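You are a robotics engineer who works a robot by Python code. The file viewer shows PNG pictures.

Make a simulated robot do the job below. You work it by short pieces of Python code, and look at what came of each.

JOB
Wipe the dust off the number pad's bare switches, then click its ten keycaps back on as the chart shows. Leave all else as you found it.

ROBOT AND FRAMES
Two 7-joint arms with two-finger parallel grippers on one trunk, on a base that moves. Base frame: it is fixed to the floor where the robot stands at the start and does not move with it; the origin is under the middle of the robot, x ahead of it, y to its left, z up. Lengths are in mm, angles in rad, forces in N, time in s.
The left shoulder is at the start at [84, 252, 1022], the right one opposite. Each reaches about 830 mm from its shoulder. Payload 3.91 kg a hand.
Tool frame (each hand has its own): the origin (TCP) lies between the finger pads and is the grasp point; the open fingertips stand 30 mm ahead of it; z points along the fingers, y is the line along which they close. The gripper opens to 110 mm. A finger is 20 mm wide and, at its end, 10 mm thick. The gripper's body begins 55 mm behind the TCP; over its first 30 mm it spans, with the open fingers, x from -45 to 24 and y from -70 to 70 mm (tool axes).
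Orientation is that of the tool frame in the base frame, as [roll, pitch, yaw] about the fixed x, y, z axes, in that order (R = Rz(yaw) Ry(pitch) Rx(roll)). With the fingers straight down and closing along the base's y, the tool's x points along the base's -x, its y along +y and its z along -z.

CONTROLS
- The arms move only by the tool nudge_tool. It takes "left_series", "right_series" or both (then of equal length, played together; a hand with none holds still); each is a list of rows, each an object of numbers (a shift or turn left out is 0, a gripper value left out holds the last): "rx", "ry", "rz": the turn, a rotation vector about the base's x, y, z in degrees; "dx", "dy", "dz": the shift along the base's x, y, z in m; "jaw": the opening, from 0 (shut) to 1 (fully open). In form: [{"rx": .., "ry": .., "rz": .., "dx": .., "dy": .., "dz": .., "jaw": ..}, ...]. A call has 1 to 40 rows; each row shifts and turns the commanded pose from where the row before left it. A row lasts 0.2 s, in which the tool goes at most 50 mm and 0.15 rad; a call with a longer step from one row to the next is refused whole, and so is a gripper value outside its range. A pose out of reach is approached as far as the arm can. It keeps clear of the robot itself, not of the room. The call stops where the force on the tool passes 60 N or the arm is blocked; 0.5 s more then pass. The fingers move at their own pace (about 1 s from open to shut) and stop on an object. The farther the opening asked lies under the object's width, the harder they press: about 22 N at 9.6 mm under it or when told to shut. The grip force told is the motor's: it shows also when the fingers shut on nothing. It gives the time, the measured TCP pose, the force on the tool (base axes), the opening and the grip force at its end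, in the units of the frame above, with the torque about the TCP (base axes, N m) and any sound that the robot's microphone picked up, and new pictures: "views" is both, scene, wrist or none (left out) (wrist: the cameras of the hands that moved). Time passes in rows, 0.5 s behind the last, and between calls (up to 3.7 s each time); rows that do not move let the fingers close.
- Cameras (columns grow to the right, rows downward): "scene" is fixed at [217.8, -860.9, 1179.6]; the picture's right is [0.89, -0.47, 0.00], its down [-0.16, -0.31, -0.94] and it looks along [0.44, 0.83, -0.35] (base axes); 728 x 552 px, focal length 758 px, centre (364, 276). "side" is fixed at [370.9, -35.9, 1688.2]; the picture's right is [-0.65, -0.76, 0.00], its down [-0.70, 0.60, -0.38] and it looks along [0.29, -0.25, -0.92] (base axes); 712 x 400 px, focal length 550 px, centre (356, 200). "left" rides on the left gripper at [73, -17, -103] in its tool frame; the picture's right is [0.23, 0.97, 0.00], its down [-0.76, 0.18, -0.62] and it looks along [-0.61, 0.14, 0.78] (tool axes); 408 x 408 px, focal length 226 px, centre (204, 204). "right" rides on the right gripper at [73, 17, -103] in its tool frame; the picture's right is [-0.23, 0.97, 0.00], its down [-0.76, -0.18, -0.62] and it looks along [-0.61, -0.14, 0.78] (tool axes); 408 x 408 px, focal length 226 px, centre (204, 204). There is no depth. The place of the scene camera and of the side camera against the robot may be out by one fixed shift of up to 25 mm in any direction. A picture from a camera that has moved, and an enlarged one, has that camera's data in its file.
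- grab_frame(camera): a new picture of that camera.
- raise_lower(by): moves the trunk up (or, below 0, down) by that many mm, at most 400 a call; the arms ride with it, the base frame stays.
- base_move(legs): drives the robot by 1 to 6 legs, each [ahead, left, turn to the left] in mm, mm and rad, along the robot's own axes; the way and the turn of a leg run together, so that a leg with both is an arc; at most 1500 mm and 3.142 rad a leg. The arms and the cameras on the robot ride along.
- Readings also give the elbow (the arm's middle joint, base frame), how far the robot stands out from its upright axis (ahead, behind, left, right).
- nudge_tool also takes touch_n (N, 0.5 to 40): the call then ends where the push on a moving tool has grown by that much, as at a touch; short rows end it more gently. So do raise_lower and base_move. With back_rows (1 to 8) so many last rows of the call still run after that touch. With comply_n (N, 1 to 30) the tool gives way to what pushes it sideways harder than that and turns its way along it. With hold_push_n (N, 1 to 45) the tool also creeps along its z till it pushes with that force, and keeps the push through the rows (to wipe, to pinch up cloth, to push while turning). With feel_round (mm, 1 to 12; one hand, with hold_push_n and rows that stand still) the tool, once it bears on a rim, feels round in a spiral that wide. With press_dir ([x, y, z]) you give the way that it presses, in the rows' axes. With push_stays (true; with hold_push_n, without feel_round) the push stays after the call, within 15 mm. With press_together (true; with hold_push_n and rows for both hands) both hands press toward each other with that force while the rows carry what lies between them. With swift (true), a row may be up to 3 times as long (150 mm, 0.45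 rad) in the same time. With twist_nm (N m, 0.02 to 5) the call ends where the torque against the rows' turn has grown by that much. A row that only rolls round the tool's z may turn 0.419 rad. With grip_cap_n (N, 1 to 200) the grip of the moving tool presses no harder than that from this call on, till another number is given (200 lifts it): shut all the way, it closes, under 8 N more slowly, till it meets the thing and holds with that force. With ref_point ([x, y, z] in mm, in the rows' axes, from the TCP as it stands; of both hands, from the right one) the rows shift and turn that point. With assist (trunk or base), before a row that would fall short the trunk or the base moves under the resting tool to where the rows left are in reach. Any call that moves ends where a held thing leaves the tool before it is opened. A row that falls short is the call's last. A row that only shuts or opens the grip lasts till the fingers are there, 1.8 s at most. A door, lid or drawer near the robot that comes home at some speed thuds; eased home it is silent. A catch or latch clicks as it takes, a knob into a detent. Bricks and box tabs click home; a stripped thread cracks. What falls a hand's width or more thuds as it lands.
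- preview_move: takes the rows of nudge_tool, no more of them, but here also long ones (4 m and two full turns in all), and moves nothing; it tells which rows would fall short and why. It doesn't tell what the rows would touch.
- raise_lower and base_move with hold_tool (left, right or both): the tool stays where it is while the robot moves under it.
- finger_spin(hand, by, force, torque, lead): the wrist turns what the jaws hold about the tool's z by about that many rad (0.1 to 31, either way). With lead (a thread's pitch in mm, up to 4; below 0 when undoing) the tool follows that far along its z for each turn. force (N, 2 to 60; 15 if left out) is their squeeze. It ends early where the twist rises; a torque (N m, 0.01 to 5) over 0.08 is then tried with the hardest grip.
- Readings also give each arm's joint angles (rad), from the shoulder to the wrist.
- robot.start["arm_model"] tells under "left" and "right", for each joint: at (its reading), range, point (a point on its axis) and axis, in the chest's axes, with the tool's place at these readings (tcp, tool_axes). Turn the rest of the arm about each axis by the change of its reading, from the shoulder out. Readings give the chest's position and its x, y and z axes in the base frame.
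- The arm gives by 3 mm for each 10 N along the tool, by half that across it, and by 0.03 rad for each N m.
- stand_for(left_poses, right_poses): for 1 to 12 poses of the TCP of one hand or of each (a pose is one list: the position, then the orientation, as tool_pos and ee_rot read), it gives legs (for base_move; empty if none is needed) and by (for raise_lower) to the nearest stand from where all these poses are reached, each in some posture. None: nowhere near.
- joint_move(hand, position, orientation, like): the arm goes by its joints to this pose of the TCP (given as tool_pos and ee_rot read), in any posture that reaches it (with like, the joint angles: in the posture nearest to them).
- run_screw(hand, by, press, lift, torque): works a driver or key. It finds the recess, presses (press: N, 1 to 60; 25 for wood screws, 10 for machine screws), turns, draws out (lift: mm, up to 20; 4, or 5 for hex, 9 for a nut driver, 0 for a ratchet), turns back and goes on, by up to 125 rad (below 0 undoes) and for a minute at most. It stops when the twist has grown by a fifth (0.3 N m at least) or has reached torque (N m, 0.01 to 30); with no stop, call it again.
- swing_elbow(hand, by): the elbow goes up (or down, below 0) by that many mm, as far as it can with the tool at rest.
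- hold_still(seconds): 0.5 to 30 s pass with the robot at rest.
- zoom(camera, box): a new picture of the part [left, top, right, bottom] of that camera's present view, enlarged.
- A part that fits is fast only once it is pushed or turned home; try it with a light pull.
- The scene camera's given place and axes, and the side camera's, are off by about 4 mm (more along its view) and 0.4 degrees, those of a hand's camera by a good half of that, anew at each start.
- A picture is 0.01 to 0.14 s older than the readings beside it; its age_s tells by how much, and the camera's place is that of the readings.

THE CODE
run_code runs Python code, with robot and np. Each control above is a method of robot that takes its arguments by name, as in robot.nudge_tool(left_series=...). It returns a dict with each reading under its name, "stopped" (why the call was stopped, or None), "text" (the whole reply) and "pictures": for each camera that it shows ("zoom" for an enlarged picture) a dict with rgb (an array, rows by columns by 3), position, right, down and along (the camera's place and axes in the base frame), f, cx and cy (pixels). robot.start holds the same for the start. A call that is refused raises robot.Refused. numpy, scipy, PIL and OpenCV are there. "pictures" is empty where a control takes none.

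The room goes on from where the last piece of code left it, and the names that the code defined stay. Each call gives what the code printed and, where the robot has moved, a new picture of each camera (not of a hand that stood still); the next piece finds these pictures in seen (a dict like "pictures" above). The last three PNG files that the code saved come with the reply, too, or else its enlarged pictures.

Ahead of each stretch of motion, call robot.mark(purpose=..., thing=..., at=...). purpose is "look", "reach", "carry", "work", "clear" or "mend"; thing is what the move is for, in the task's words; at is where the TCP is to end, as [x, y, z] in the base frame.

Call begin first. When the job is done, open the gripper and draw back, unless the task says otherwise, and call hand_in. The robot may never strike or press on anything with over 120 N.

Request:
begin()

```text
The code runs in /workdir/runs/start0.
clock: 0.0
left_tool_pos: [430.9, -33.0, 1003.5]
left_ee_rot: [3.141, 0.0, -3.141]
left_ft_force: [0.0, 0.0, -0.5]
left_wrist_torque: [0.03, 0.01, 0.0]
left_gripper_width: 110.1
left_gripper_force: 0.1
left_joint angles: [2.274, 0.075, -1.162, 1.644, -1.429, 1.976, -1.524]
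left_elbow: [416.6, 251.5, 1068.1]
right_tool_pos: [383.5, -415.4, 984.4]
right_ee_rot: [-3.14, -0.001, 3.141]
right_ft_force: [-0.3, -0.2, 0.0]
right_wrist_torque: [0.02, 0.01, 0.02]
right_gripper_width: 109.9
right_gripper_force: 0.1
right_joint angles: [2.149, 1.419, -1.035, 2.091, 1.836, -2.011, 0.73]
right_elbow: [157.7, -578.1, 1035.2]
trunk travel left (down, up): [-282.0, 232.0]
robot x, y, heading: [0.8, -1.2, 0.004]
stands out: [493.0, 318.0, 321.0, 648.0]
chest position: [68.1, 0.6, 1033.8]
chest axes: [[0.8237, 0.0, -0.5671], [0.0, 1.0, 0.0], [0.5671, 0.0, 0.8237]]
at 0 s; pictures: scene, right, left, side
```

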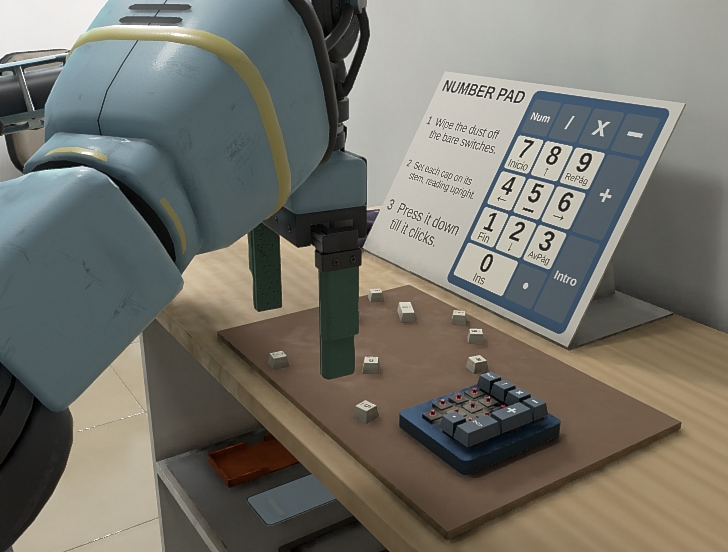

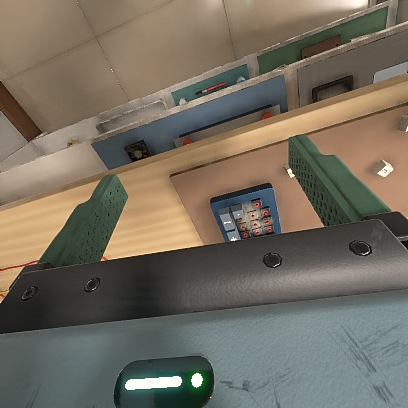

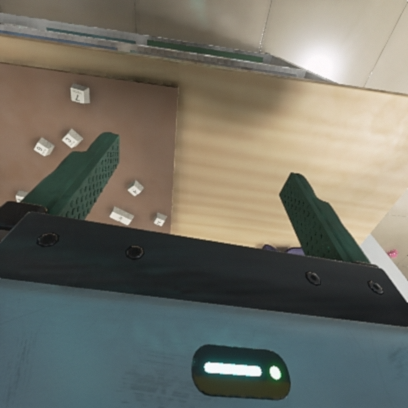

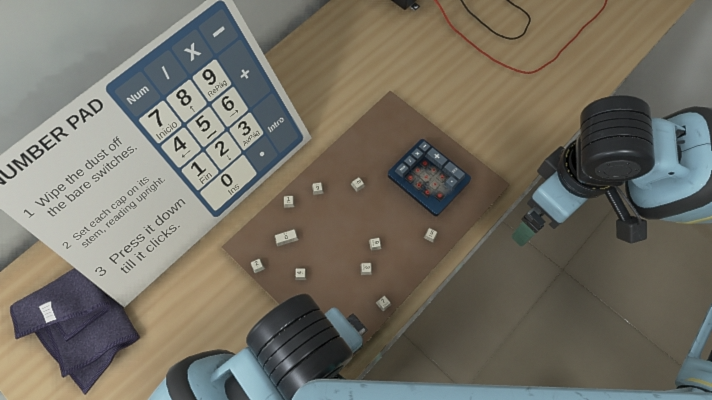

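```python
from PIL import Image
import json
print(robot.start.keys())
print(robot.start['text'])
for k,v in robot.start['pictures'].items():
    print(k,{a:(b if a!='rgb' else b.shape) for a,b in v.items()})
print(robot.start['arm_model'])
def Z(cam,box,name=None):
    r=robot.zoom(camera=cam,box=box)
    p=r['pictures']['zoom']
    if name: Image.fromarray(p['rgb']).save(name)
    return p
z1=Z('side',[375,125,485,225],'z1.png')
z2=Z('side',[230,160,450,320],'z2.png')
z3=Z('scene',[385,350,575,490],'z3.png')
print({a:(b if a!='rgb' else b.shape) for a,b in z1.items()})
```

```text
dict_keys(['stopped', 'text', 'clock', 'left_tool_pos', 'left_ee_rot', 'left_ft_force', 'left_wrist_torque', 'left_gripper_width', 'left_gripper_force', 'left_joint angles', 'left_elbow', 'right_tool_pos', 'right_ee_rot', 'right_ft_force', 'right_wrist_torque', 'right_gripper_width', 'right_gripper_force', 'right_joint angles', 'right_elbow', 'trunk travel left (down, up)', 'robot x, y, heading', 'stands out', 'chest position', 'chest axes', 'pictures', 'arm_model'])
clock: 0.0
left_tool_pos: [430.9, -33.0, 1003.5]
left_ee_rot: [3.141, 0.0, -3.141]
left_ft_force: [0.0, 0.0, -0.5]
left_wrist_torque: [0.03, 0.01, 0.0]
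left_gripper_width: 110.1
left_gripper_force: 0.1
left_joint angles: [2.274, 0.075, -1.162, 1.644, -1.429, 1.976, -1.524]
left_elbow: [416.6, 251.5, 1068.1]
right_tool_pos: [383.5, -415.4, 984.4]
right_ee_rot: [-3.14, -0.001, 3.141]
right_ft_force: [-0.3, -0.2, 0.0]
right_wrist_torque: [0.02, 0.01, 0.02]
right_gripper_width: 109.9
right_gripper_force: 0.1
right_joint angles: [2.149, 1.419, -1.035, 2.091, 1.836, -2.011, 0.73]
right_elbow: [157.7, -578.1, 1035.2]
trunk travel left (down, up): [-282.0, 232.0]
robot x, y, heading: [0.8, -1.2, 0.004]
stands out: [493.0, 318.0, 321.0, 648.0]
chest position: [68.1, 0.6, 1033.8]
chest axes: [[0.8237, 0.0, -0.5671], [0.0, 1.0, 0.0], [0.5671, 0.0, 0.8237]]
scene {'position': array([ 217.8, -860.9, 1179.6]), 'right': array([ 0.8853, -0.465 ,  0.    ]), 'down': array([-0.1623, -0.309 , -0.9371]), 'along': array([ 0.4358,  0.8296, -0.349 ]), 'f': 758.3, 'cx': 364.0, 'cy': 276.0, 'age_s': 0.108, 'rgb': (552, 728, 3)}
right {'position': array([ 309.7, -398.2, 1088.6]), 'right': array([ 0.2265,  0.974 , -0.0023]), 'down': array([ 0.7597, -0.1753,  0.6261]), 'along': array([ 0.6094, -0.1435, -0.7797]), 'f': 226.3, 'cx': 204.0, 'cy': 204.0, 'age_s': 0.124, 'rgb': (408, 408, 3)}
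left {'position': array([ 358. ,  -50.2, 1106. ]), 'right': array([-2.272e-01,  9.738e-01, -3.000e-04]), 'down': array([0.7618, 0.178 , 0.6229]), 'along': array([ 0.6066,  0.1412, -0.7824]), 'f': 226.3, 'cx': 204.0, 'cy': 204.0, 'age_s': 0.105, 'rgb': (408, 408, 3)}
side {'position': array([ 370.9,  -35.9, 1688.2]), 'right': array([-0.6509, -0.7592,  0.    ]), 'down': array([-0.7019,  0.6017, -0.3813]), 'along': array([ 0.2895, -0.2482, -0.9245]), 'f': 549.5, 'cx': 356.0, 'cy': 200.0, 'age_s': 0.103, 'rgb': (400, 712, 3)}
{'left': {'at': [2.27469, 0.0754, -1.16187, 1.64375, -1.42925, 1.97589, -1.52332], 'range': [[-1.15192, 2.96706], [-0.40143, 2.56563], [-2.56563, 2.56563], [0.03491, 2.51327], [-2.86234, 2.86234], [-2.00713, 2.00713], [-3.00197, 3.00197]], 'point': [[20.0, 182.0, 0.0], [20.0, 252.0, 0.0], [95.9, 259.5, 64.4], [266.9, 249.6, 225.2], [263.6, 159.7, 274.8], [209.4, -32.1, 337.4], [240.6, -32.1, 292.1]], 'axis': [[0.0, -1.0, 0.0], [-0.6472, 0.0, 0.7624], [-0.7602, -0.0754, -0.6453], [0.6167, -0.3965, -0.6801], [0.2595, 0.918, -0.2999], [0.8228, -0.0475, 0.5664], [-0.567, 0.0001, 0.8237]], 'slides': [False, False, False, False, False, False, False], 'tcp': [317.2, -32.1, 180.9], 'tool_axes': [[-0.8237, 0.0, -0.567], [0.0, 1.0, -0.0001], [0.567, -0.0001, -0.8237]]}, 'right': {'at': [2.14867, 1.41878, -1.03515, 2.09143, 1.83609, -2.00992, 0.7299], 'range': [[-1.15192, 2.96706], [-0.40143, 2.56563], [-2.56563, 2.56563], [0.03491, 2.51327], [-2.86234, 2.86234], [-2.00713, 2.00713], [-3.00197, 3.00197]], 'point': [[20.0, -182.0, 0.0], [20.0, -252.0, 0.0], [32.7, -350.7, 8.3], [75.2, -577.0, 54.3], [115.7, -541.4, 141.8], [181.1, -415.1, 294.8], [212.4, -415.1, 249.5]], 'axis': [[0.0, -1.0, 0.0], [0.5462, 0.0, -0.8376], [0.1269, -0.9885, 0.0828], [-0.8923, -0.0773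, 0.4448], [0.3127, 0.6047, 0.7325], [0.5482, -0.7447, 0.3807], [0.569, -0.0014, -0.8223]], 'slides': [False, False, False, False, False, False, False], 'tcp': [289.2, -415.3, 138.5], 'tool_axes': [[-0.8223, -0.0008, -0.569], [0.0001, 1.0, -0.0017], [0.569, -0.0014, -0.8223]]}}
{'position': array([ 370.9,  -35.9, 1688.2]), 'right': array([-0.6509, -0.7592,  0.    ]), 'down': array([-0.7019,  0.6017, -0.3813]), 'along': array([ 0.2895, -0.2482, -0.9245]), 'f': 2198.0, 'cx': 60.0, 'cy': 300.0, 'age_s': 0.103, 'rgb': (400, 712, 3)}
at 0 s; pictures: z1.png, z2.png, z3.png
```

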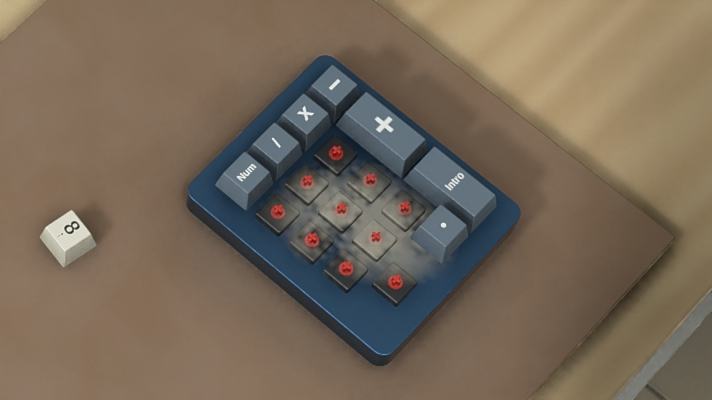

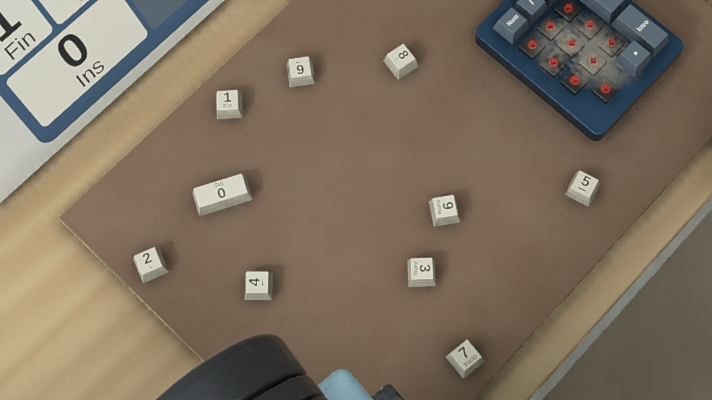

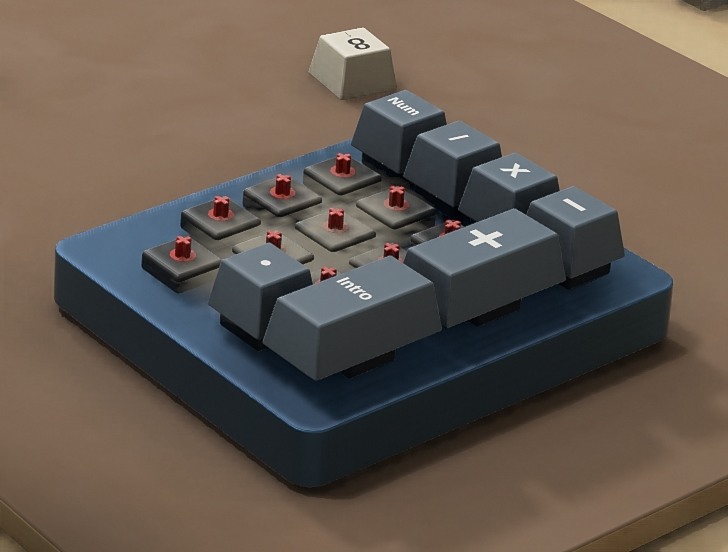

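```python
z4=Z('side',[0,255,170,400],'z1.png')
z5=Z('scene',[250,260,510,440],'z2.png')
z6=Z('scene',[350,60,700,360],'z3.png')
```

```text
at 0 s; pictures: z1.png, z2.png, z3.png
```

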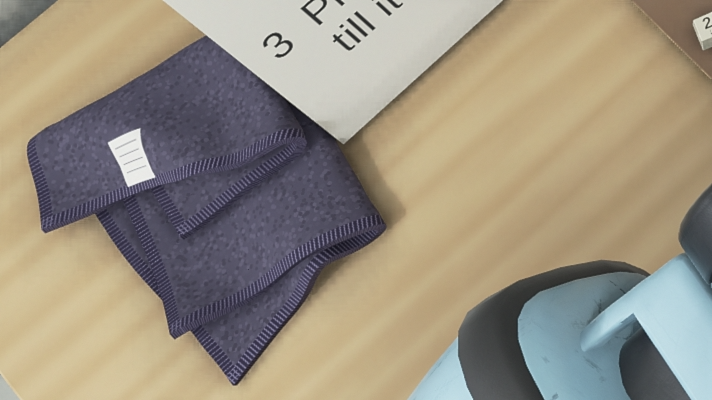

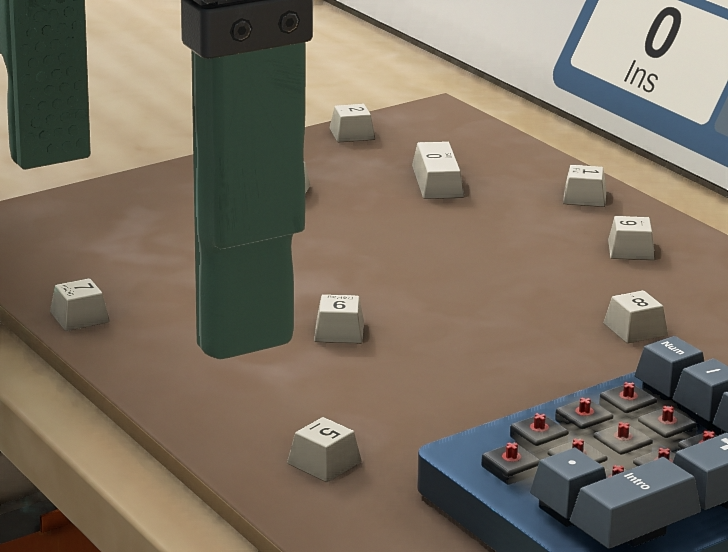

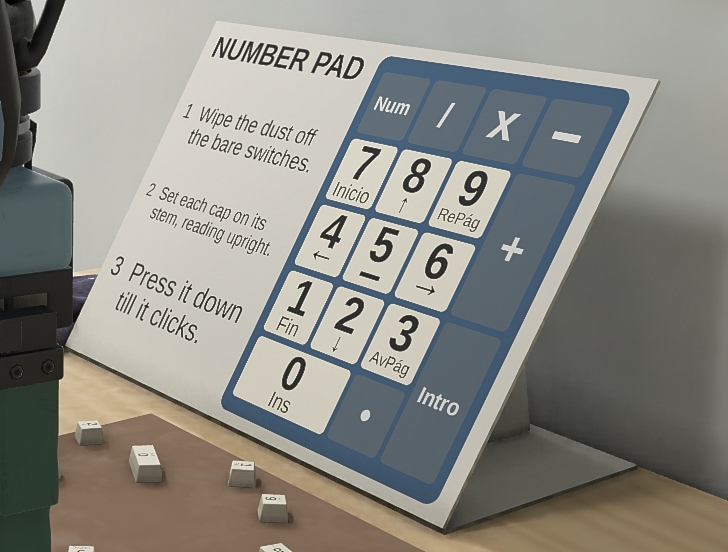

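```python
z4=Z('side',[356,0,712,200],'z1.png')
z5=Z('right',[0,0,408,300],'z2.png')
z6=Z('left',[0,0,408,300],'z3.png')
```

```text
at 0 s; pictures: z1.png, z2.png, z3.png
```

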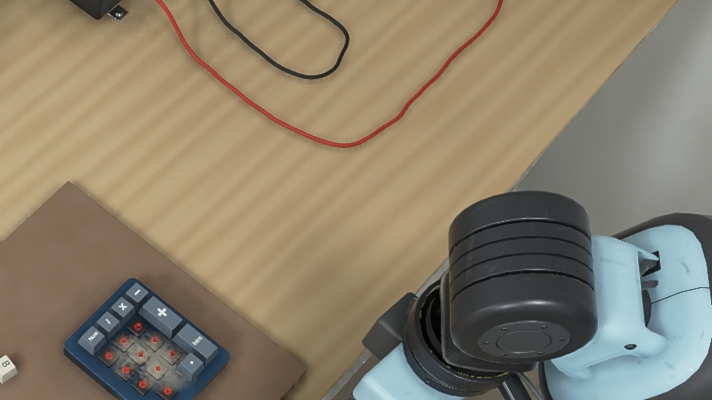

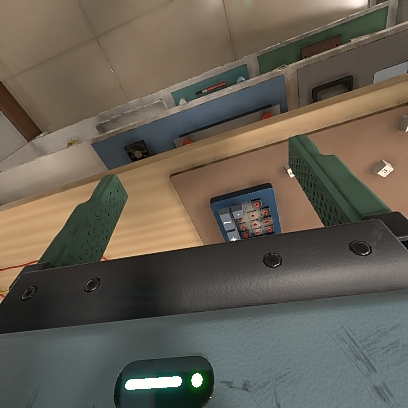

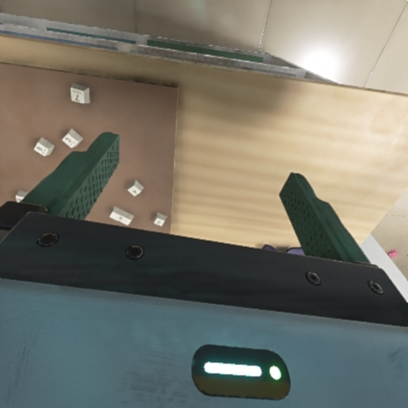

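```python
z4=Z('left',[240,160,408,300],'z1.png')
z5=Z('scene',[330,180,420,260],'z2.png')
z6=Z('scene',[130,330,430,552],'z3.png')
def ray(p,u,v):
    d=np.array(p['along'])+np.array(p['right'])*(u-p['cx'])/p['f']+np.array(p['down'])*(v-p['cy'])/p['f']
    return np.array(p['position'],float),d/np.linalg.norm(d)
def hit(p,u,v,z):
    o,d=ray(p,u,v); return o+d*(z-o[2])/d[2]
def proj(p,X):
    d=np.array(X,float)-np.array(p['position'])
    a=d@np.array(p['along'])
    return np.stack([p['cx']+p['f']*(d@np.array(p['right']))/a,p['cy']+p['f']*(d@np.array(p['down']))/a],-1)
def tri(*rs):
    A=np.zeros((3,3));b=np.zeros(3)
    for o,d in rs:
        M=np.eye(3)-np.outer(d,d);A+=M;b+=M@o
    X=np.linalg.solve(A,b)
    return X,[float(np.linalg.norm(np.cross(X-o,d))) for o,d in rs]
np.set_printoptions(precision=2,suppress=True)
for n,a,b in [('7',(278,210),(343,158)),('4',(312,238),(282,178)),('1',(346,267),(221,200)),('0',(395,281),(183,241)),('8',(307,180),(397,190)),('5',(342,208),(335,212))]:
    print(n,tri(ray(z1,*a),ray(z3,*b)))
S=robot.start['pictures']
for a,b in [((390,92),(681,423)),((508,186),(446,531)),((222,248),(409,285))]:
    print(tri(ray(S['side'],*a),ray(S['scene'],*b)))
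```

```text
7 (array([ 603.17, -358.92,  837.38]), [5.481640571815428, 5.481640571815645])
4 (array([ 584.07, -360.89,  837.81]), [5.515964567464098, 5.515964567463986])
1 (array([ 565.22, -362.86,  837.68]), [5.299064506682695, 5.299064506682824])
0 (array([ 547.3 , -374.26,  837.43]), [5.224701814942803, 5.224701814942713])
8 (array([ 605.38, -377.77,  837.51]), [5.553594273594264, 5.553594273594469])
5 (array([ 585.93, -380.01,  837.87]), [5.562091043213543, 5.562091043213322])
(array([ 765.81, -459.3 ,  809.87]), [5.631533599269981, 5.63153359927015])
(array([ 487.9 , -486.97,  811.74]), [5.344941273084577, 5.344941273084644])
(array([720.43, -43.86, 811.87]), [4.451823228731441, 4.451823228731297])
at 0 s; pictures: z1.png, z2.png, z3.png
```

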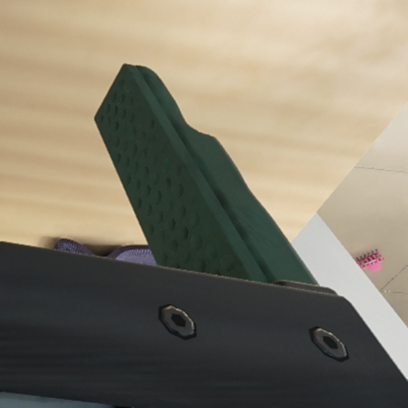

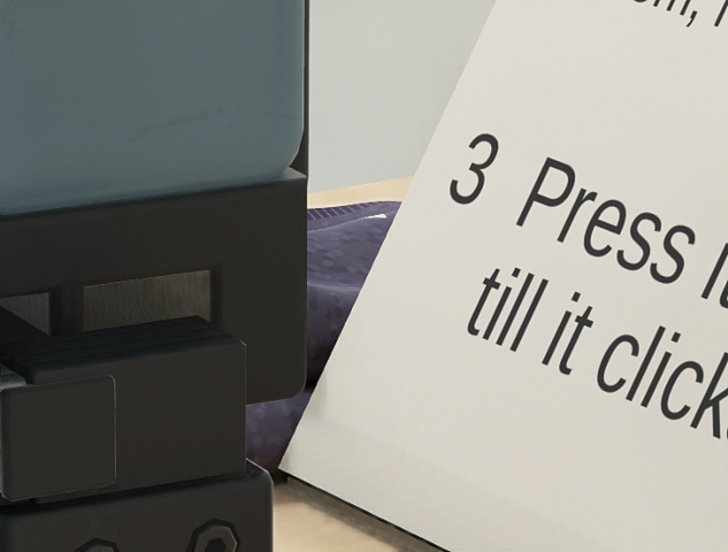

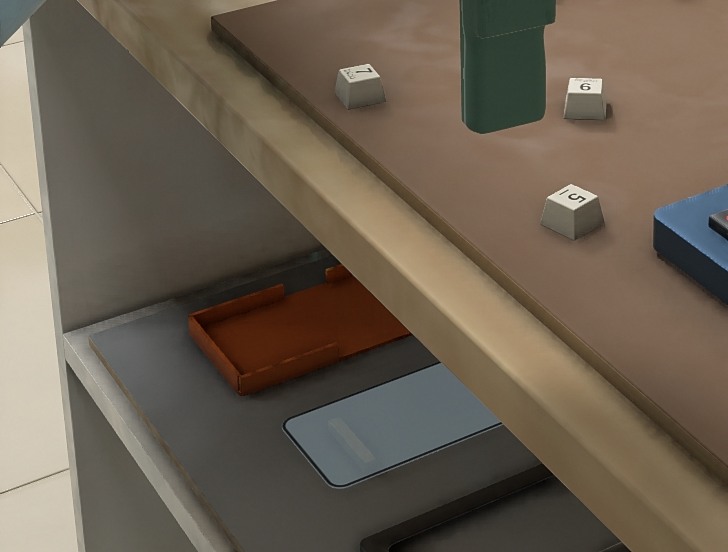

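```python
import cv2
def ortho(p,z,x0,x1,y0,y1,res):
    xs=np.arange(x1,x0,-res);ys=np.arange(y1,y0,-res)
    X=np.stack(list(np.meshgrid(xs,ys,indexing='ij'))+[np.full((len(xs),len(ys)),float(z))],-1)
    uv=proj(p,X).astype(np.float32)
    a=(X-p['position'])@p['along']
    uv[a<=0]=-100
    return cv2.remap(p['rgb'],uv[...,0]-0.5,uv[...,1]-0.5,cv2.INTER_CUBIC)
ims=[ortho(S[k],808,350,1150,-1000,600,2.0) for k in ['side','scene','left','right']]
Image.fromarray(np.vstack([np.hstack(ims[:2]),np.hstack(ims[2:])])).save('z1.png')
```

```text
at 0 s; pictures: z1.png
```

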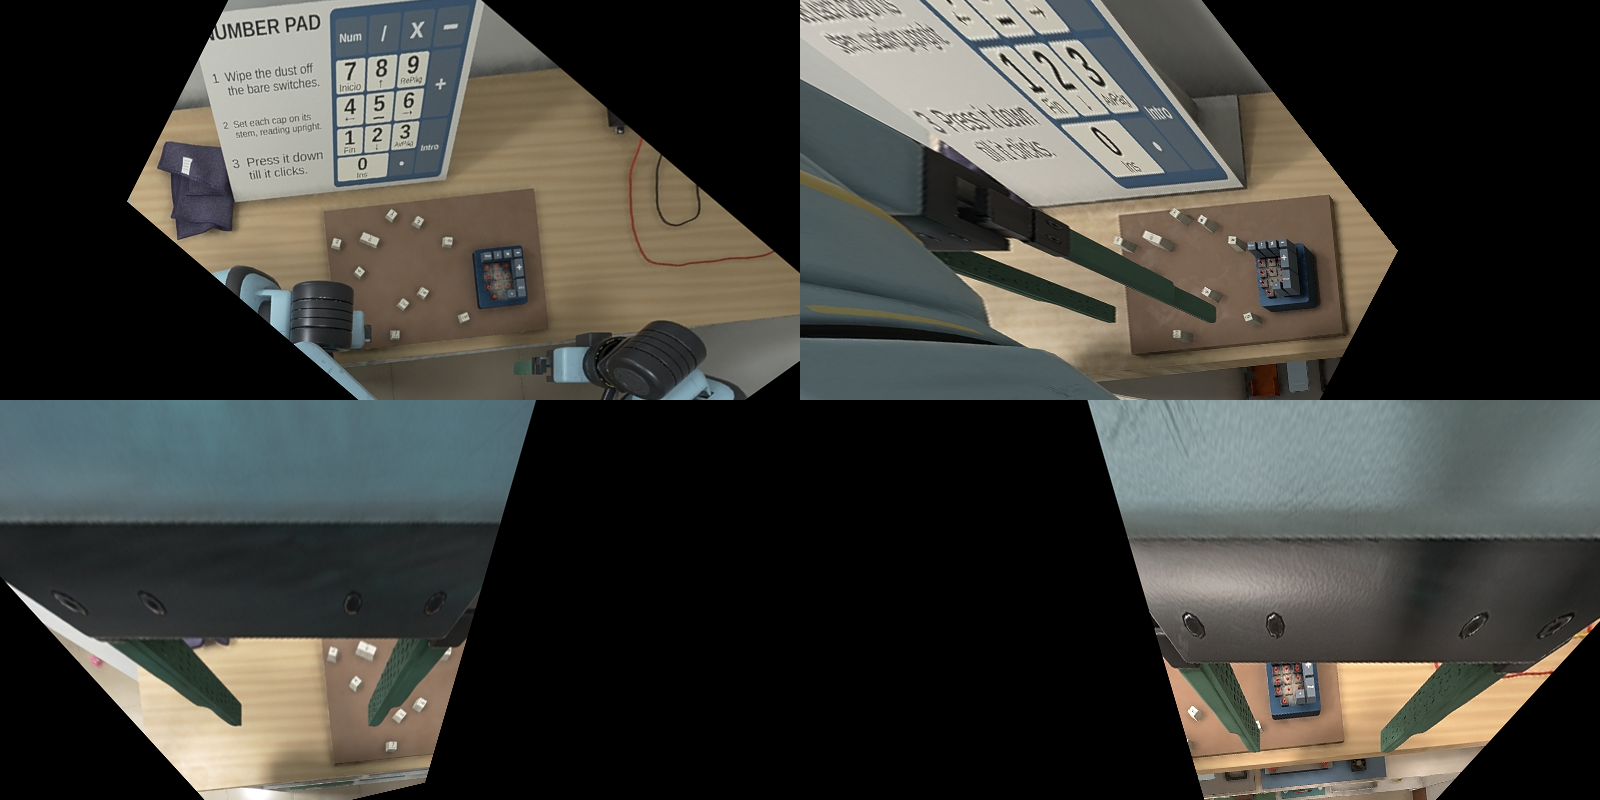

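```python
a=Z('right',[60,50,240,200]);b=Z('right',[230,0,408,150]);c=Z('left',[0,0,160,110]);d=Z('left',[140,0,320,120])
Image.fromarray(np.vstack([np.hstack([a['rgb'],b['rgb']]),np.hstack([c['rgb'],d['rgb']])])).save('z1.png')
a=Z('side',[0,262,118,329]);b=Z('side',[35,325,153,398]);
Image.fromarray(np.vstack([a['rgb'],b['rgb']])).save('z2.png')
a=Z('scene',[410,365,531,457],'z3.png')
```

```text
at 0 s; pictures: z1.png, z2.png, z3.png
```

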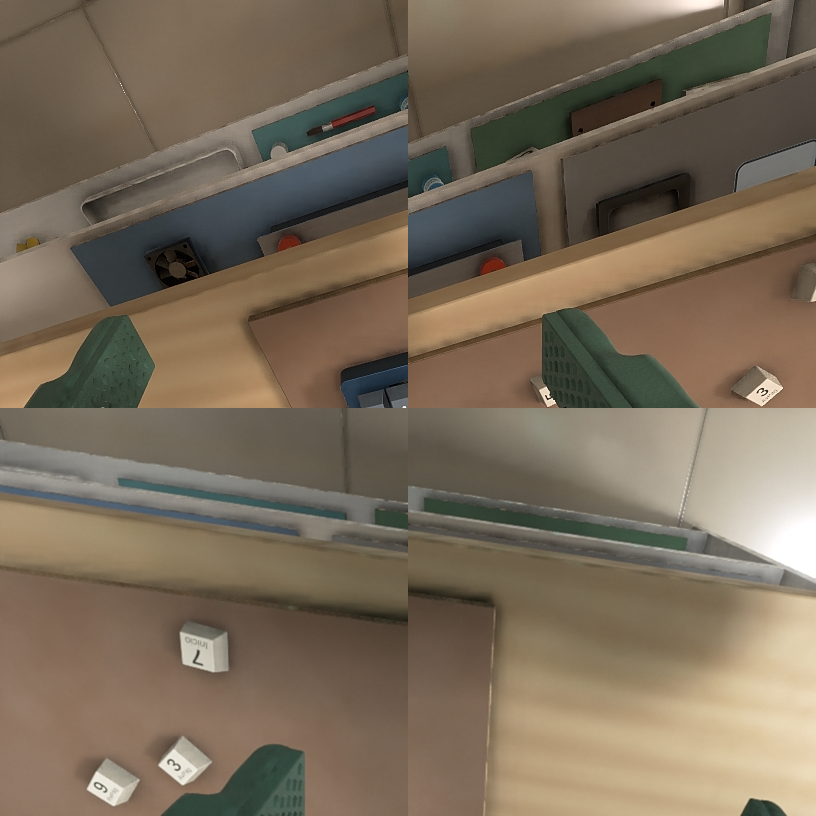

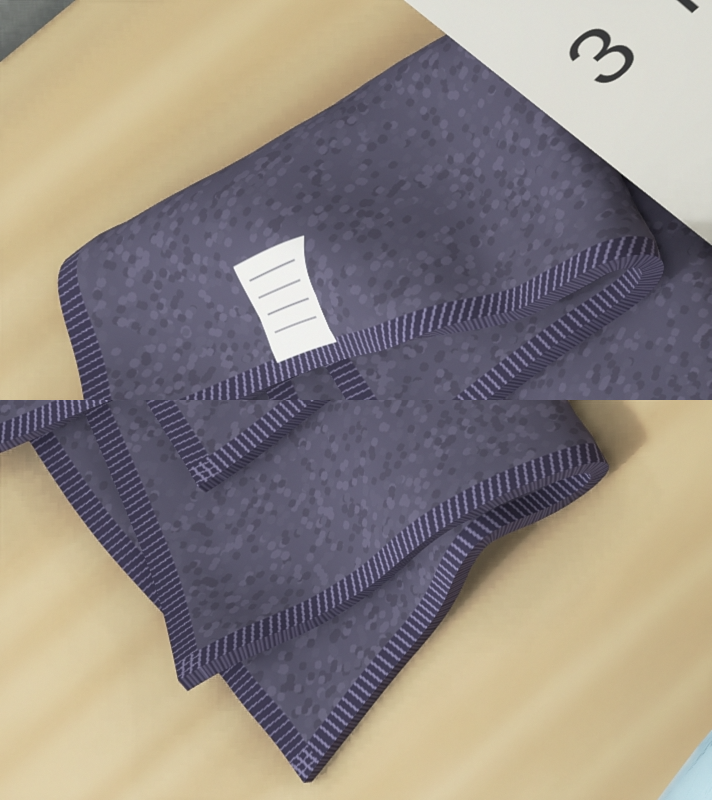

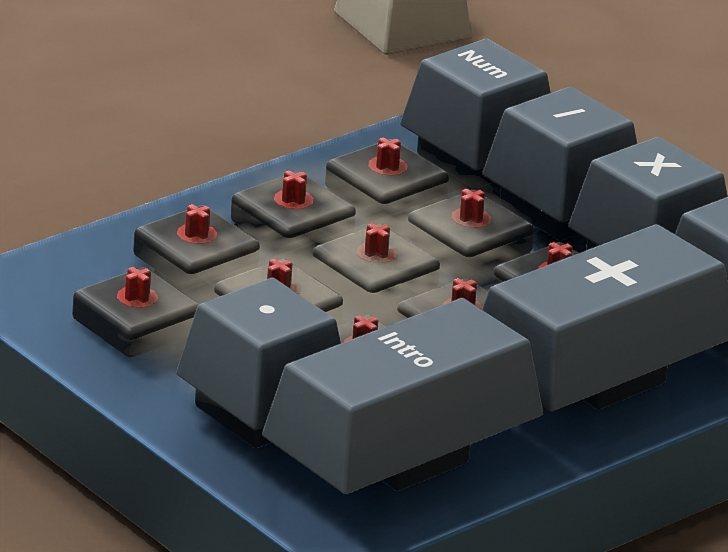

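```python
def up(im,k): return cv2.resize(im,None,fx=k,fy=k,interpolation=cv2.INTER_CUBIC)
def save(im,n): Image.fromarray(im).save(n)
P0={}
P0['r_pad']=Z('right',[212,180,280,248]);save(up(P0['r_pad']['rgb'],2),'z1.png')
P0['d_pad']=Z('side',[370,145,488,211]);save(up(P0['d_pad']['rgb'],2),'z2.png')
P0['s_pad']=a
P0['s_fing']=Z('scene',[230,210,400,390]);save(up(P0['s_fing']['rgb'],2),'z3.png')
for k,v in P0.items(): print(k,v['f'],v['cx'],v['cy'],v['position'])
down=[np.pi,0,np.pi]
print(robot.stand_for(left_poses=[[760,200,840]+down])['text'])
print(robot.stand_for(left_poses=[[585,-390,865]+down])['text'])
print(robot.stand_for(left_poses=[[760,200,840]+down,[605,-400,865]+down,[585,-390,1050]+down])['text'])
print(robot.stand_for(right_poses=[[720,-183,845]+down,[665,-72,845]+down,[480,-190,845]+down,[585,-390,870]+down])['text'])
print(robot.stand_for(right_poses=[[760,200,840]+down,[605,-400,865]+down])['text'])
```

```text
r_pad 1357.9 -48.0 144.0 [ 309.7 -398.2 1088.6]
d_pad 3315.6 -84.5 332.7 [ 370.9  -35.9 1688.2]
s_pad 4549.8 -275.0 -534.0 [ 217.8 -860.9 1179.6]
s_fing 2325.5 514.3 202.4 [ 217.8 -860.9 1179.6]
legs: [[75.0, 0.0, 0.0], [0.0, 0.0, -0.524]]
by: 0.0
legs: [[75.0, -375.0, 0.0]]
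by: 0.0
legs: [[75.0, -75.0, 0.0], [0.0, 0.0, -1.047]]
by: 0.0
legs: [[75.0, 0.0, 0.0], [0.0, 0.0, 0.262]]
by: 0.0
legs: [[75.0, 0.0, 0.0], [0.0, 0.0, 1.047]]
by: 0.0
at 0 s; pictures: scene, side, z1.png, z2.png, z3.png
```

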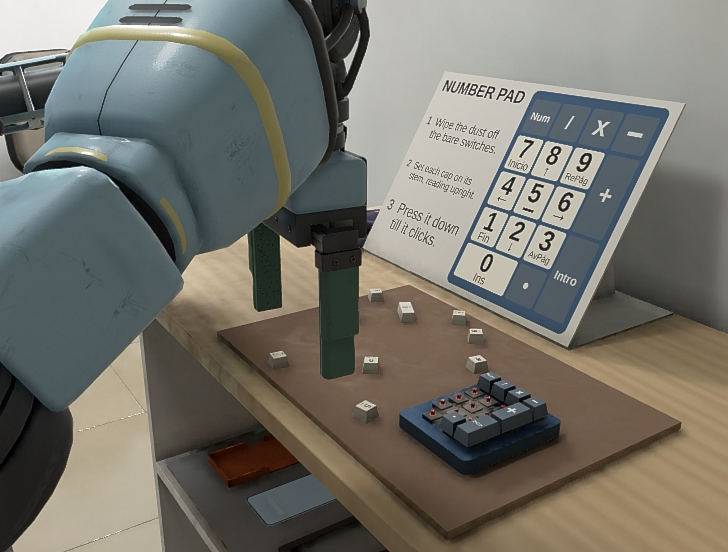

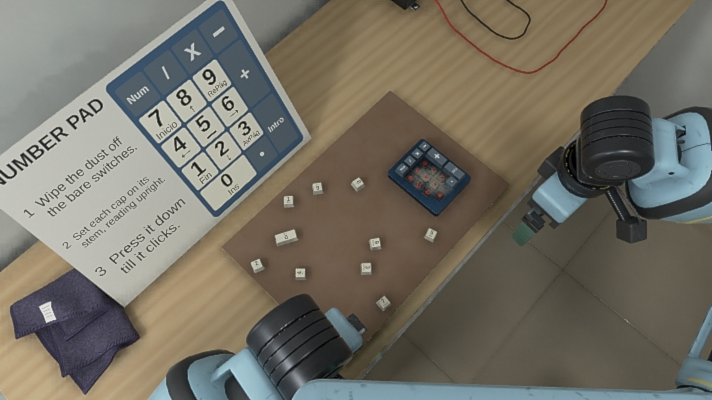

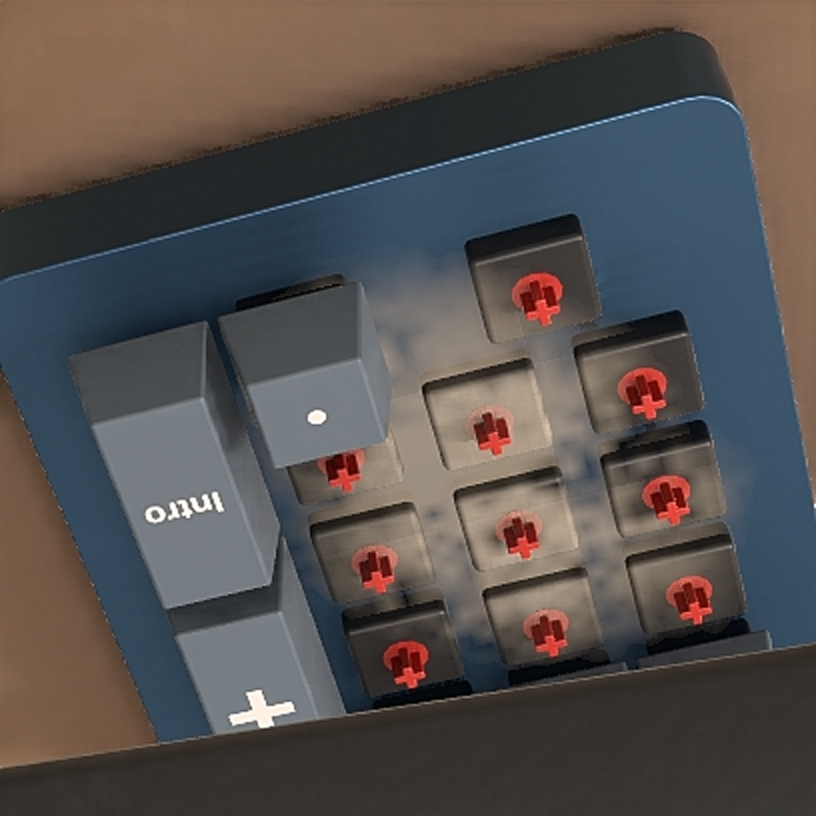

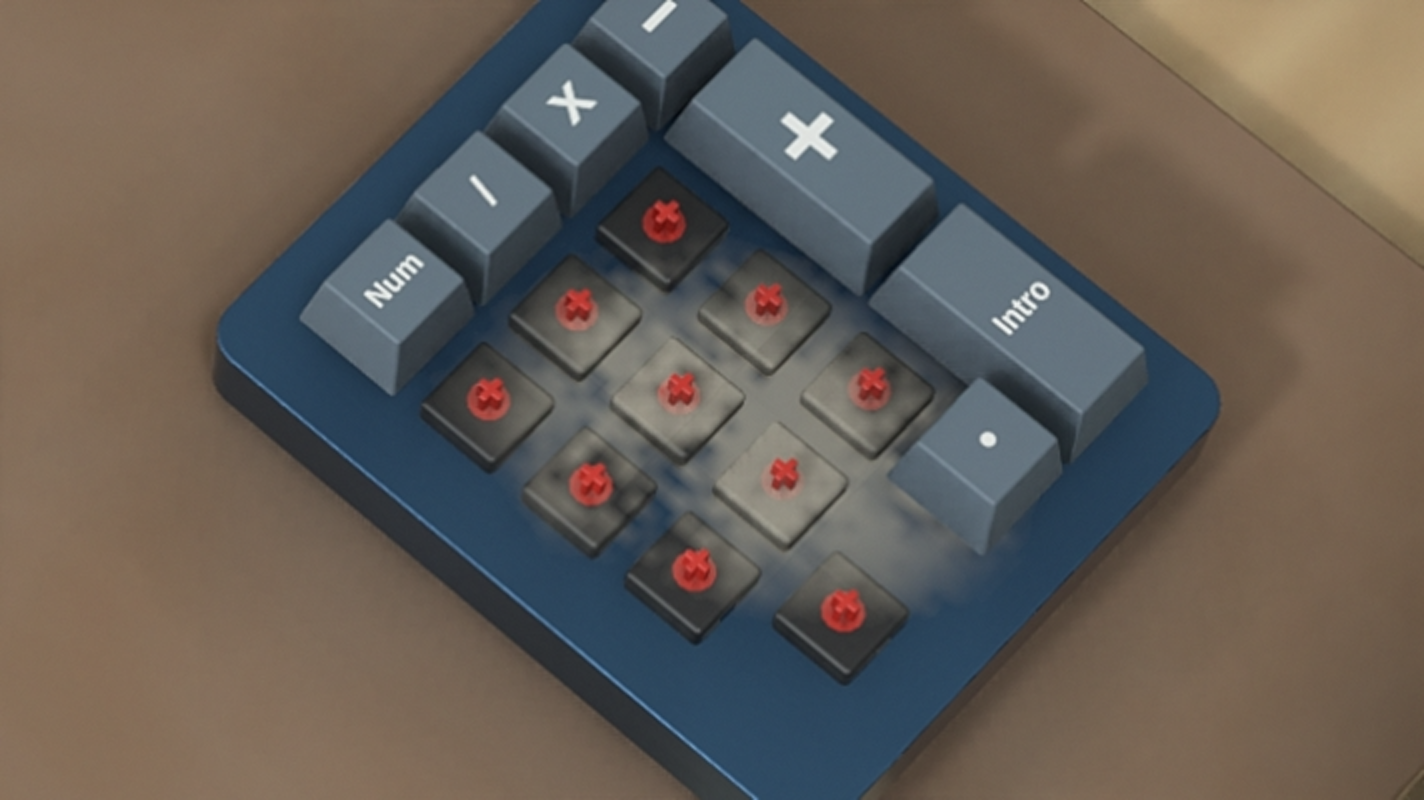

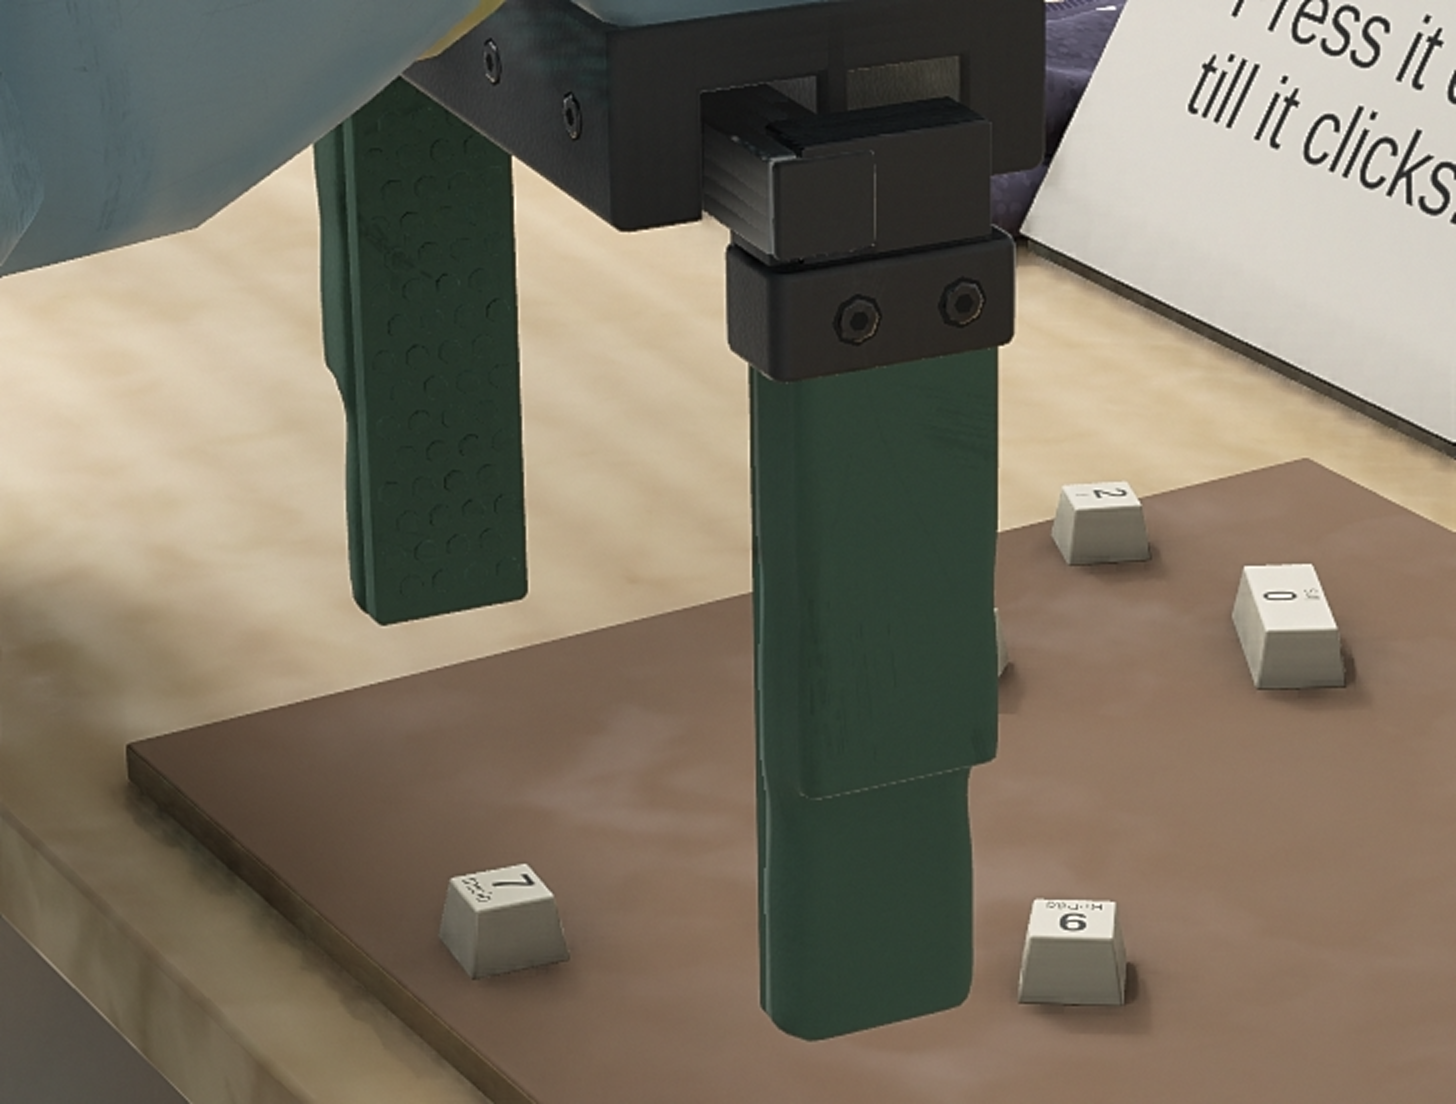

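```python
capuv={'1':(289,201),'6':(318,188),'8':(358,184),'0':(286,237),'2':(257,266),'4':(300,274),'9':(375,243),'3':(366,268),'5':(431,234),'7':(383,303)}
def Zc(cam,u,v,k=6):
    W,H={'side':(712,400),'scene':(728,552),'left':(408,408),'right':(408,408)}[cam]
    w,h=W/k,H/k
    l=min(max(u-w/2,0),W-w);t=min(max(v-h/2,0),H-h)
    return Z(cam,[float(l),float(t),float(l+w),float(t+h)])
def crop(p,X,r,k):
    u,v=proj(p,X)
    M=np.array([[k,0,k*(r-u)+(k-1)/2],[0,k,k*(r-v)+(k-1)/2]])
    q=dict(p);q['rgb']=cv2.warpAffine(p['rgb'],M,(int(2*r*k),int(2*r*k)),flags=cv2.INTER_CUBIC)
    q['f']=p['f']*k;q['cx']=(p['cx']-u+r)*k;q['cy']=(p['cy']-v+r)*k
    return q
CD={};tiles=[];cap0={}
for n,(u,v) in capuv.items():
    CD[n]=Zc('side',u,v)
    cap0[n]=hit(S['side'],u,v,816)
    tiles.append(crop(CD[n],cap0[n],75,2)['rgb'])
save(np.vstack([np.hstack(tiles[:5]),np.hstack(tiles[5:])]),'z1.png')
print(cap0)
```

```text
{'1': array([ 717.43, -181.58,  816.  ]), '6': array([ 703.95, -234.71,  816.  ]), '8': array([ 664.6 , -292.27,  816.  ]), '0': array([ 669.37, -137.77,  816.  ]), '2': array([660.76, -71.09, 816.  ]), '4': array([ 604.46, -116.16,  816.  ]), '9': array([ 564.72, -243.7 ,  816.  ]), '3': array([ 542.16, -204.25,  816.  ]), '5': array([ 515.54, -325.31,  816.  ]), '7': array([ 481.2 , -187.15,  816.  ])}
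at 0 s; pictures: z1.png
```

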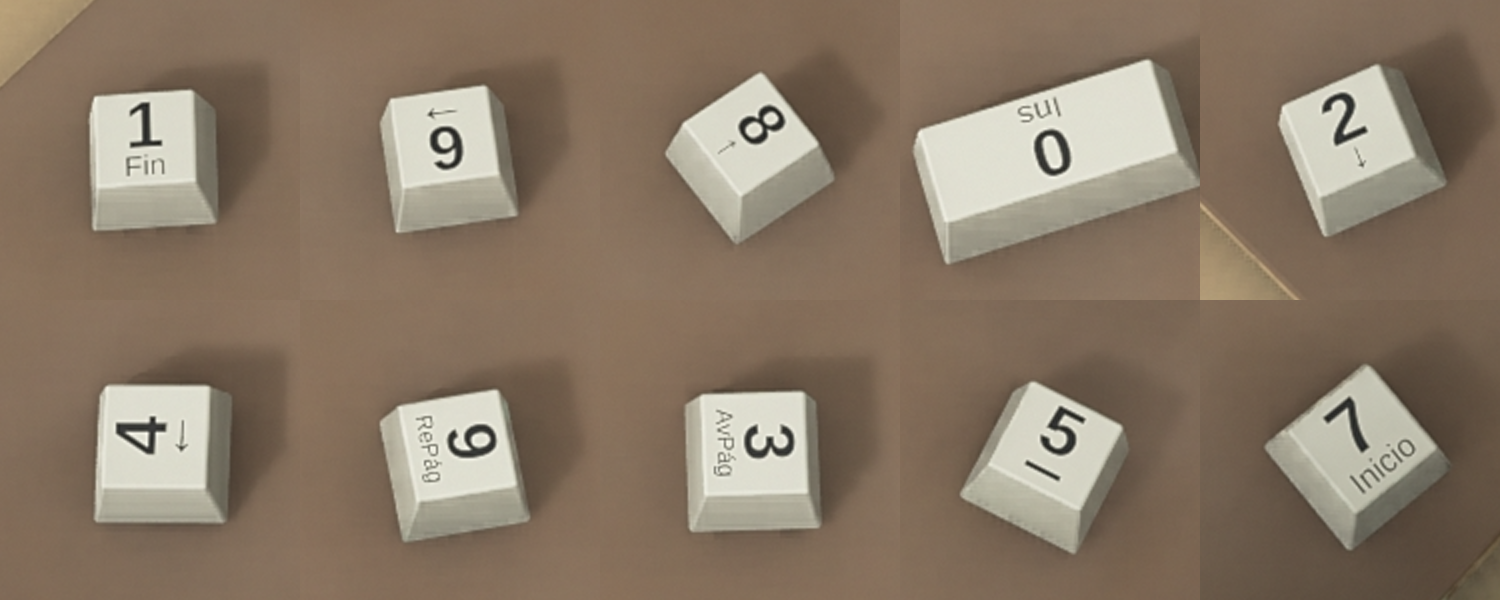

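```python
from scipy.spatial.transform import Rotation as Rot
from scipy.optimize import least_squares
upi={'1':(0,-1),'6':(.13,1),'8':(.8,-.6),'0':(.28,.96),'2':(-.37,-.93),'4':(-1,0),'9':(.99,-.15),'3':(1,0),'5':(.48,-.88),'7':(-.6,-.8)}
yaw0={}
for n,(u,v) in capuv.items():
    d=hit(S['side'],u+upi[n][0],v+upi[n][1],816)-cap0[n]; yaw0[n]=np.arctan2(d[1],d[0])
print({n:round(np.degrees(y),1) for n,y in yaw0.items()})
matc={'FR':[487.9,-487,811],'BR':[765.8,-459.3,811],'BL':[720.4,-43.9,811],'FL':[443,-70,811]}
MC={};tiles=[]
for cam,n in [('side','FR'),('side','BR'),('side','BL'),('scene','FR'),('scene','BR'),('scene','BL'),('scene','FL'),('left','FL'),('right','FR')]:
    uv={('side','FR'):(508,186),('side','BR'):(390,92),('side','BL'):(222,248),('scene','FR'):(446,531),('scene','BR'):(681,423),('scene','BL'):(409,285),('scene','FL'):(218,332),('left','FL'):(179,86),('right','FR'):(170,176)}[cam,n]
    p=Zc(cam,*uv);q=crop(p,hit(S[cam],*uv,811),50,3);MC[cam,n]=q;tiles.append(q['rgb'])
for cam,n,uv in [('left','7',(80,94)),('left','2',(161,219)),('left','9',(44,147)),('scene','7',(278,359)),('scene','2',(376,295)),('scene','9',(371,365))]:
    p=Zc(cam,*uv);q=crop(p,hit(S[cam],*uv,811),75,2);MC[cam,n]=q;tiles.append(q['rgb'])
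save(np.vstack([np.hstack(tiles[i:i+5]) for i in (0,5,10)]),'z1.png')
```

```text
{'1': np.float64(-37.9), '6': np.float64(147.7), '8': np.float64(-91.2), '0': np.float64(157.4), '2': np.float64(-16.2), '4': np.float64(49.4), '9': np.float64(-121.6), '3': np.float64(-130.6), '5': np.float64(-70.3), '7': np.float64(-4.5)}
at 0 s; pictures: z1.png
```

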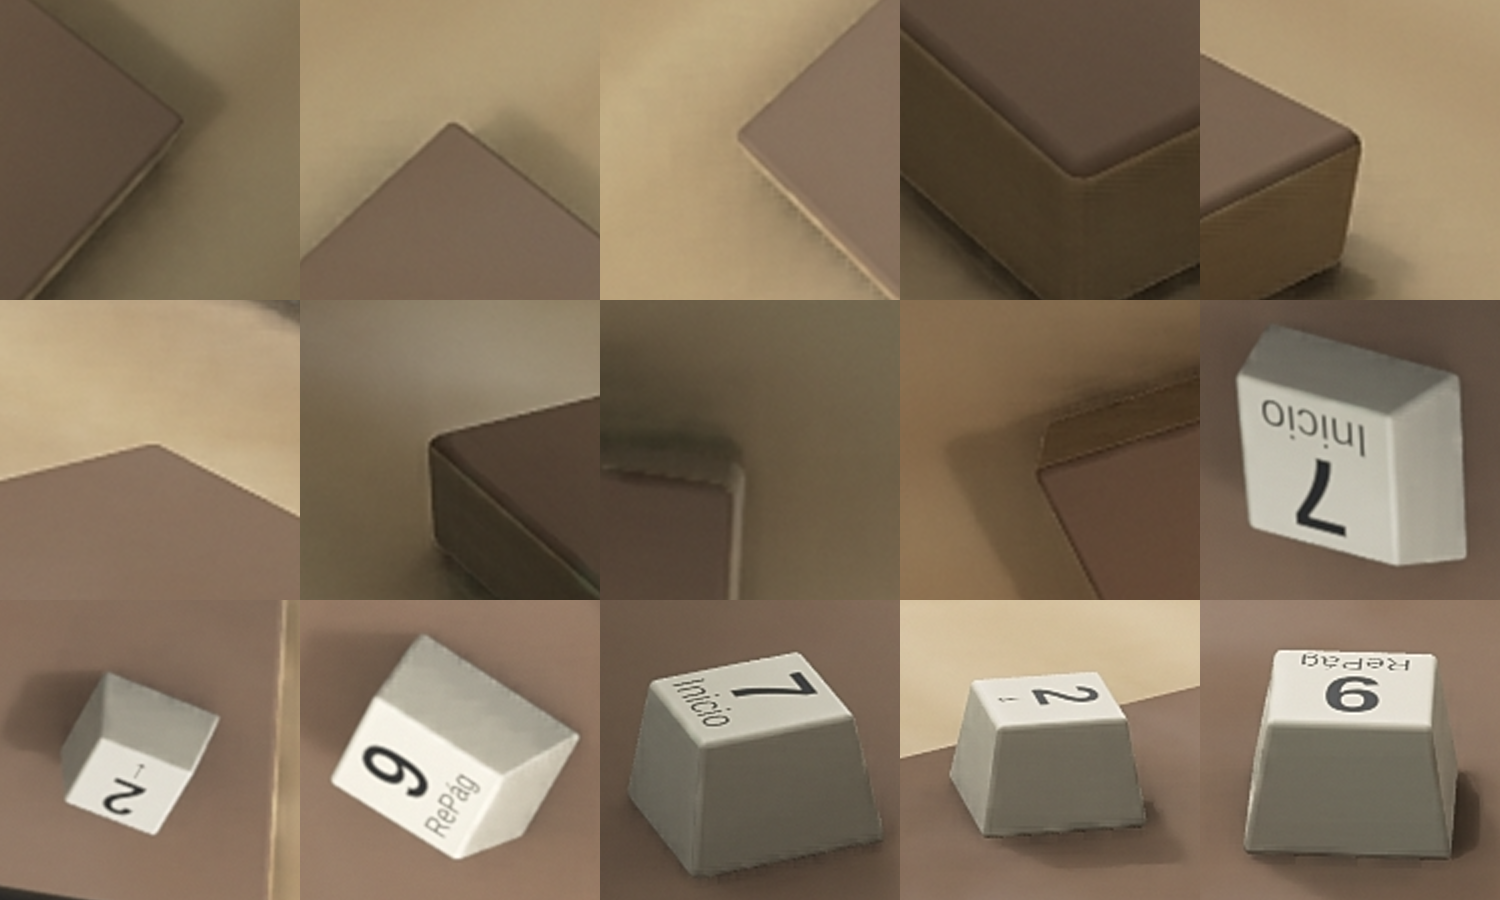

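```python
def pose(r,h): return np.array(r[h+'_tool_pos'],float),Rot.from_euler('xyz',r[h+'_ee_rot']).as_matrix()
FT={};tiles=[]
for cam,h,s in [('left','left',-1),('left','left',1),('right','right',-1),('right','right',1),('scene','right',1),('side','right',1)]:
    t,R=pose(robot.start,h);X=t+R@np.array([0,55*s,30])
    p=Zc(cam,*proj(S[cam],X));q=crop(p,X,120,2);FT[cam,s]=q
    im=q['rgb'].copy()
    for x in(-10,10):
        for y in (55,65):
            u,v=proj(q,t+R@np.array([x,y*s,30]));cv2.circle(im,(int(u),int(v)),2,(255,0,0) if y==55 else (255,255,0),-1)
    tiles.append(im)
save(np.vstack([np.hstack(tiles[i:i+3]) for i in (0,3)]),'z1.png')
```

```text
at 0 s; pictures: z1.png
```

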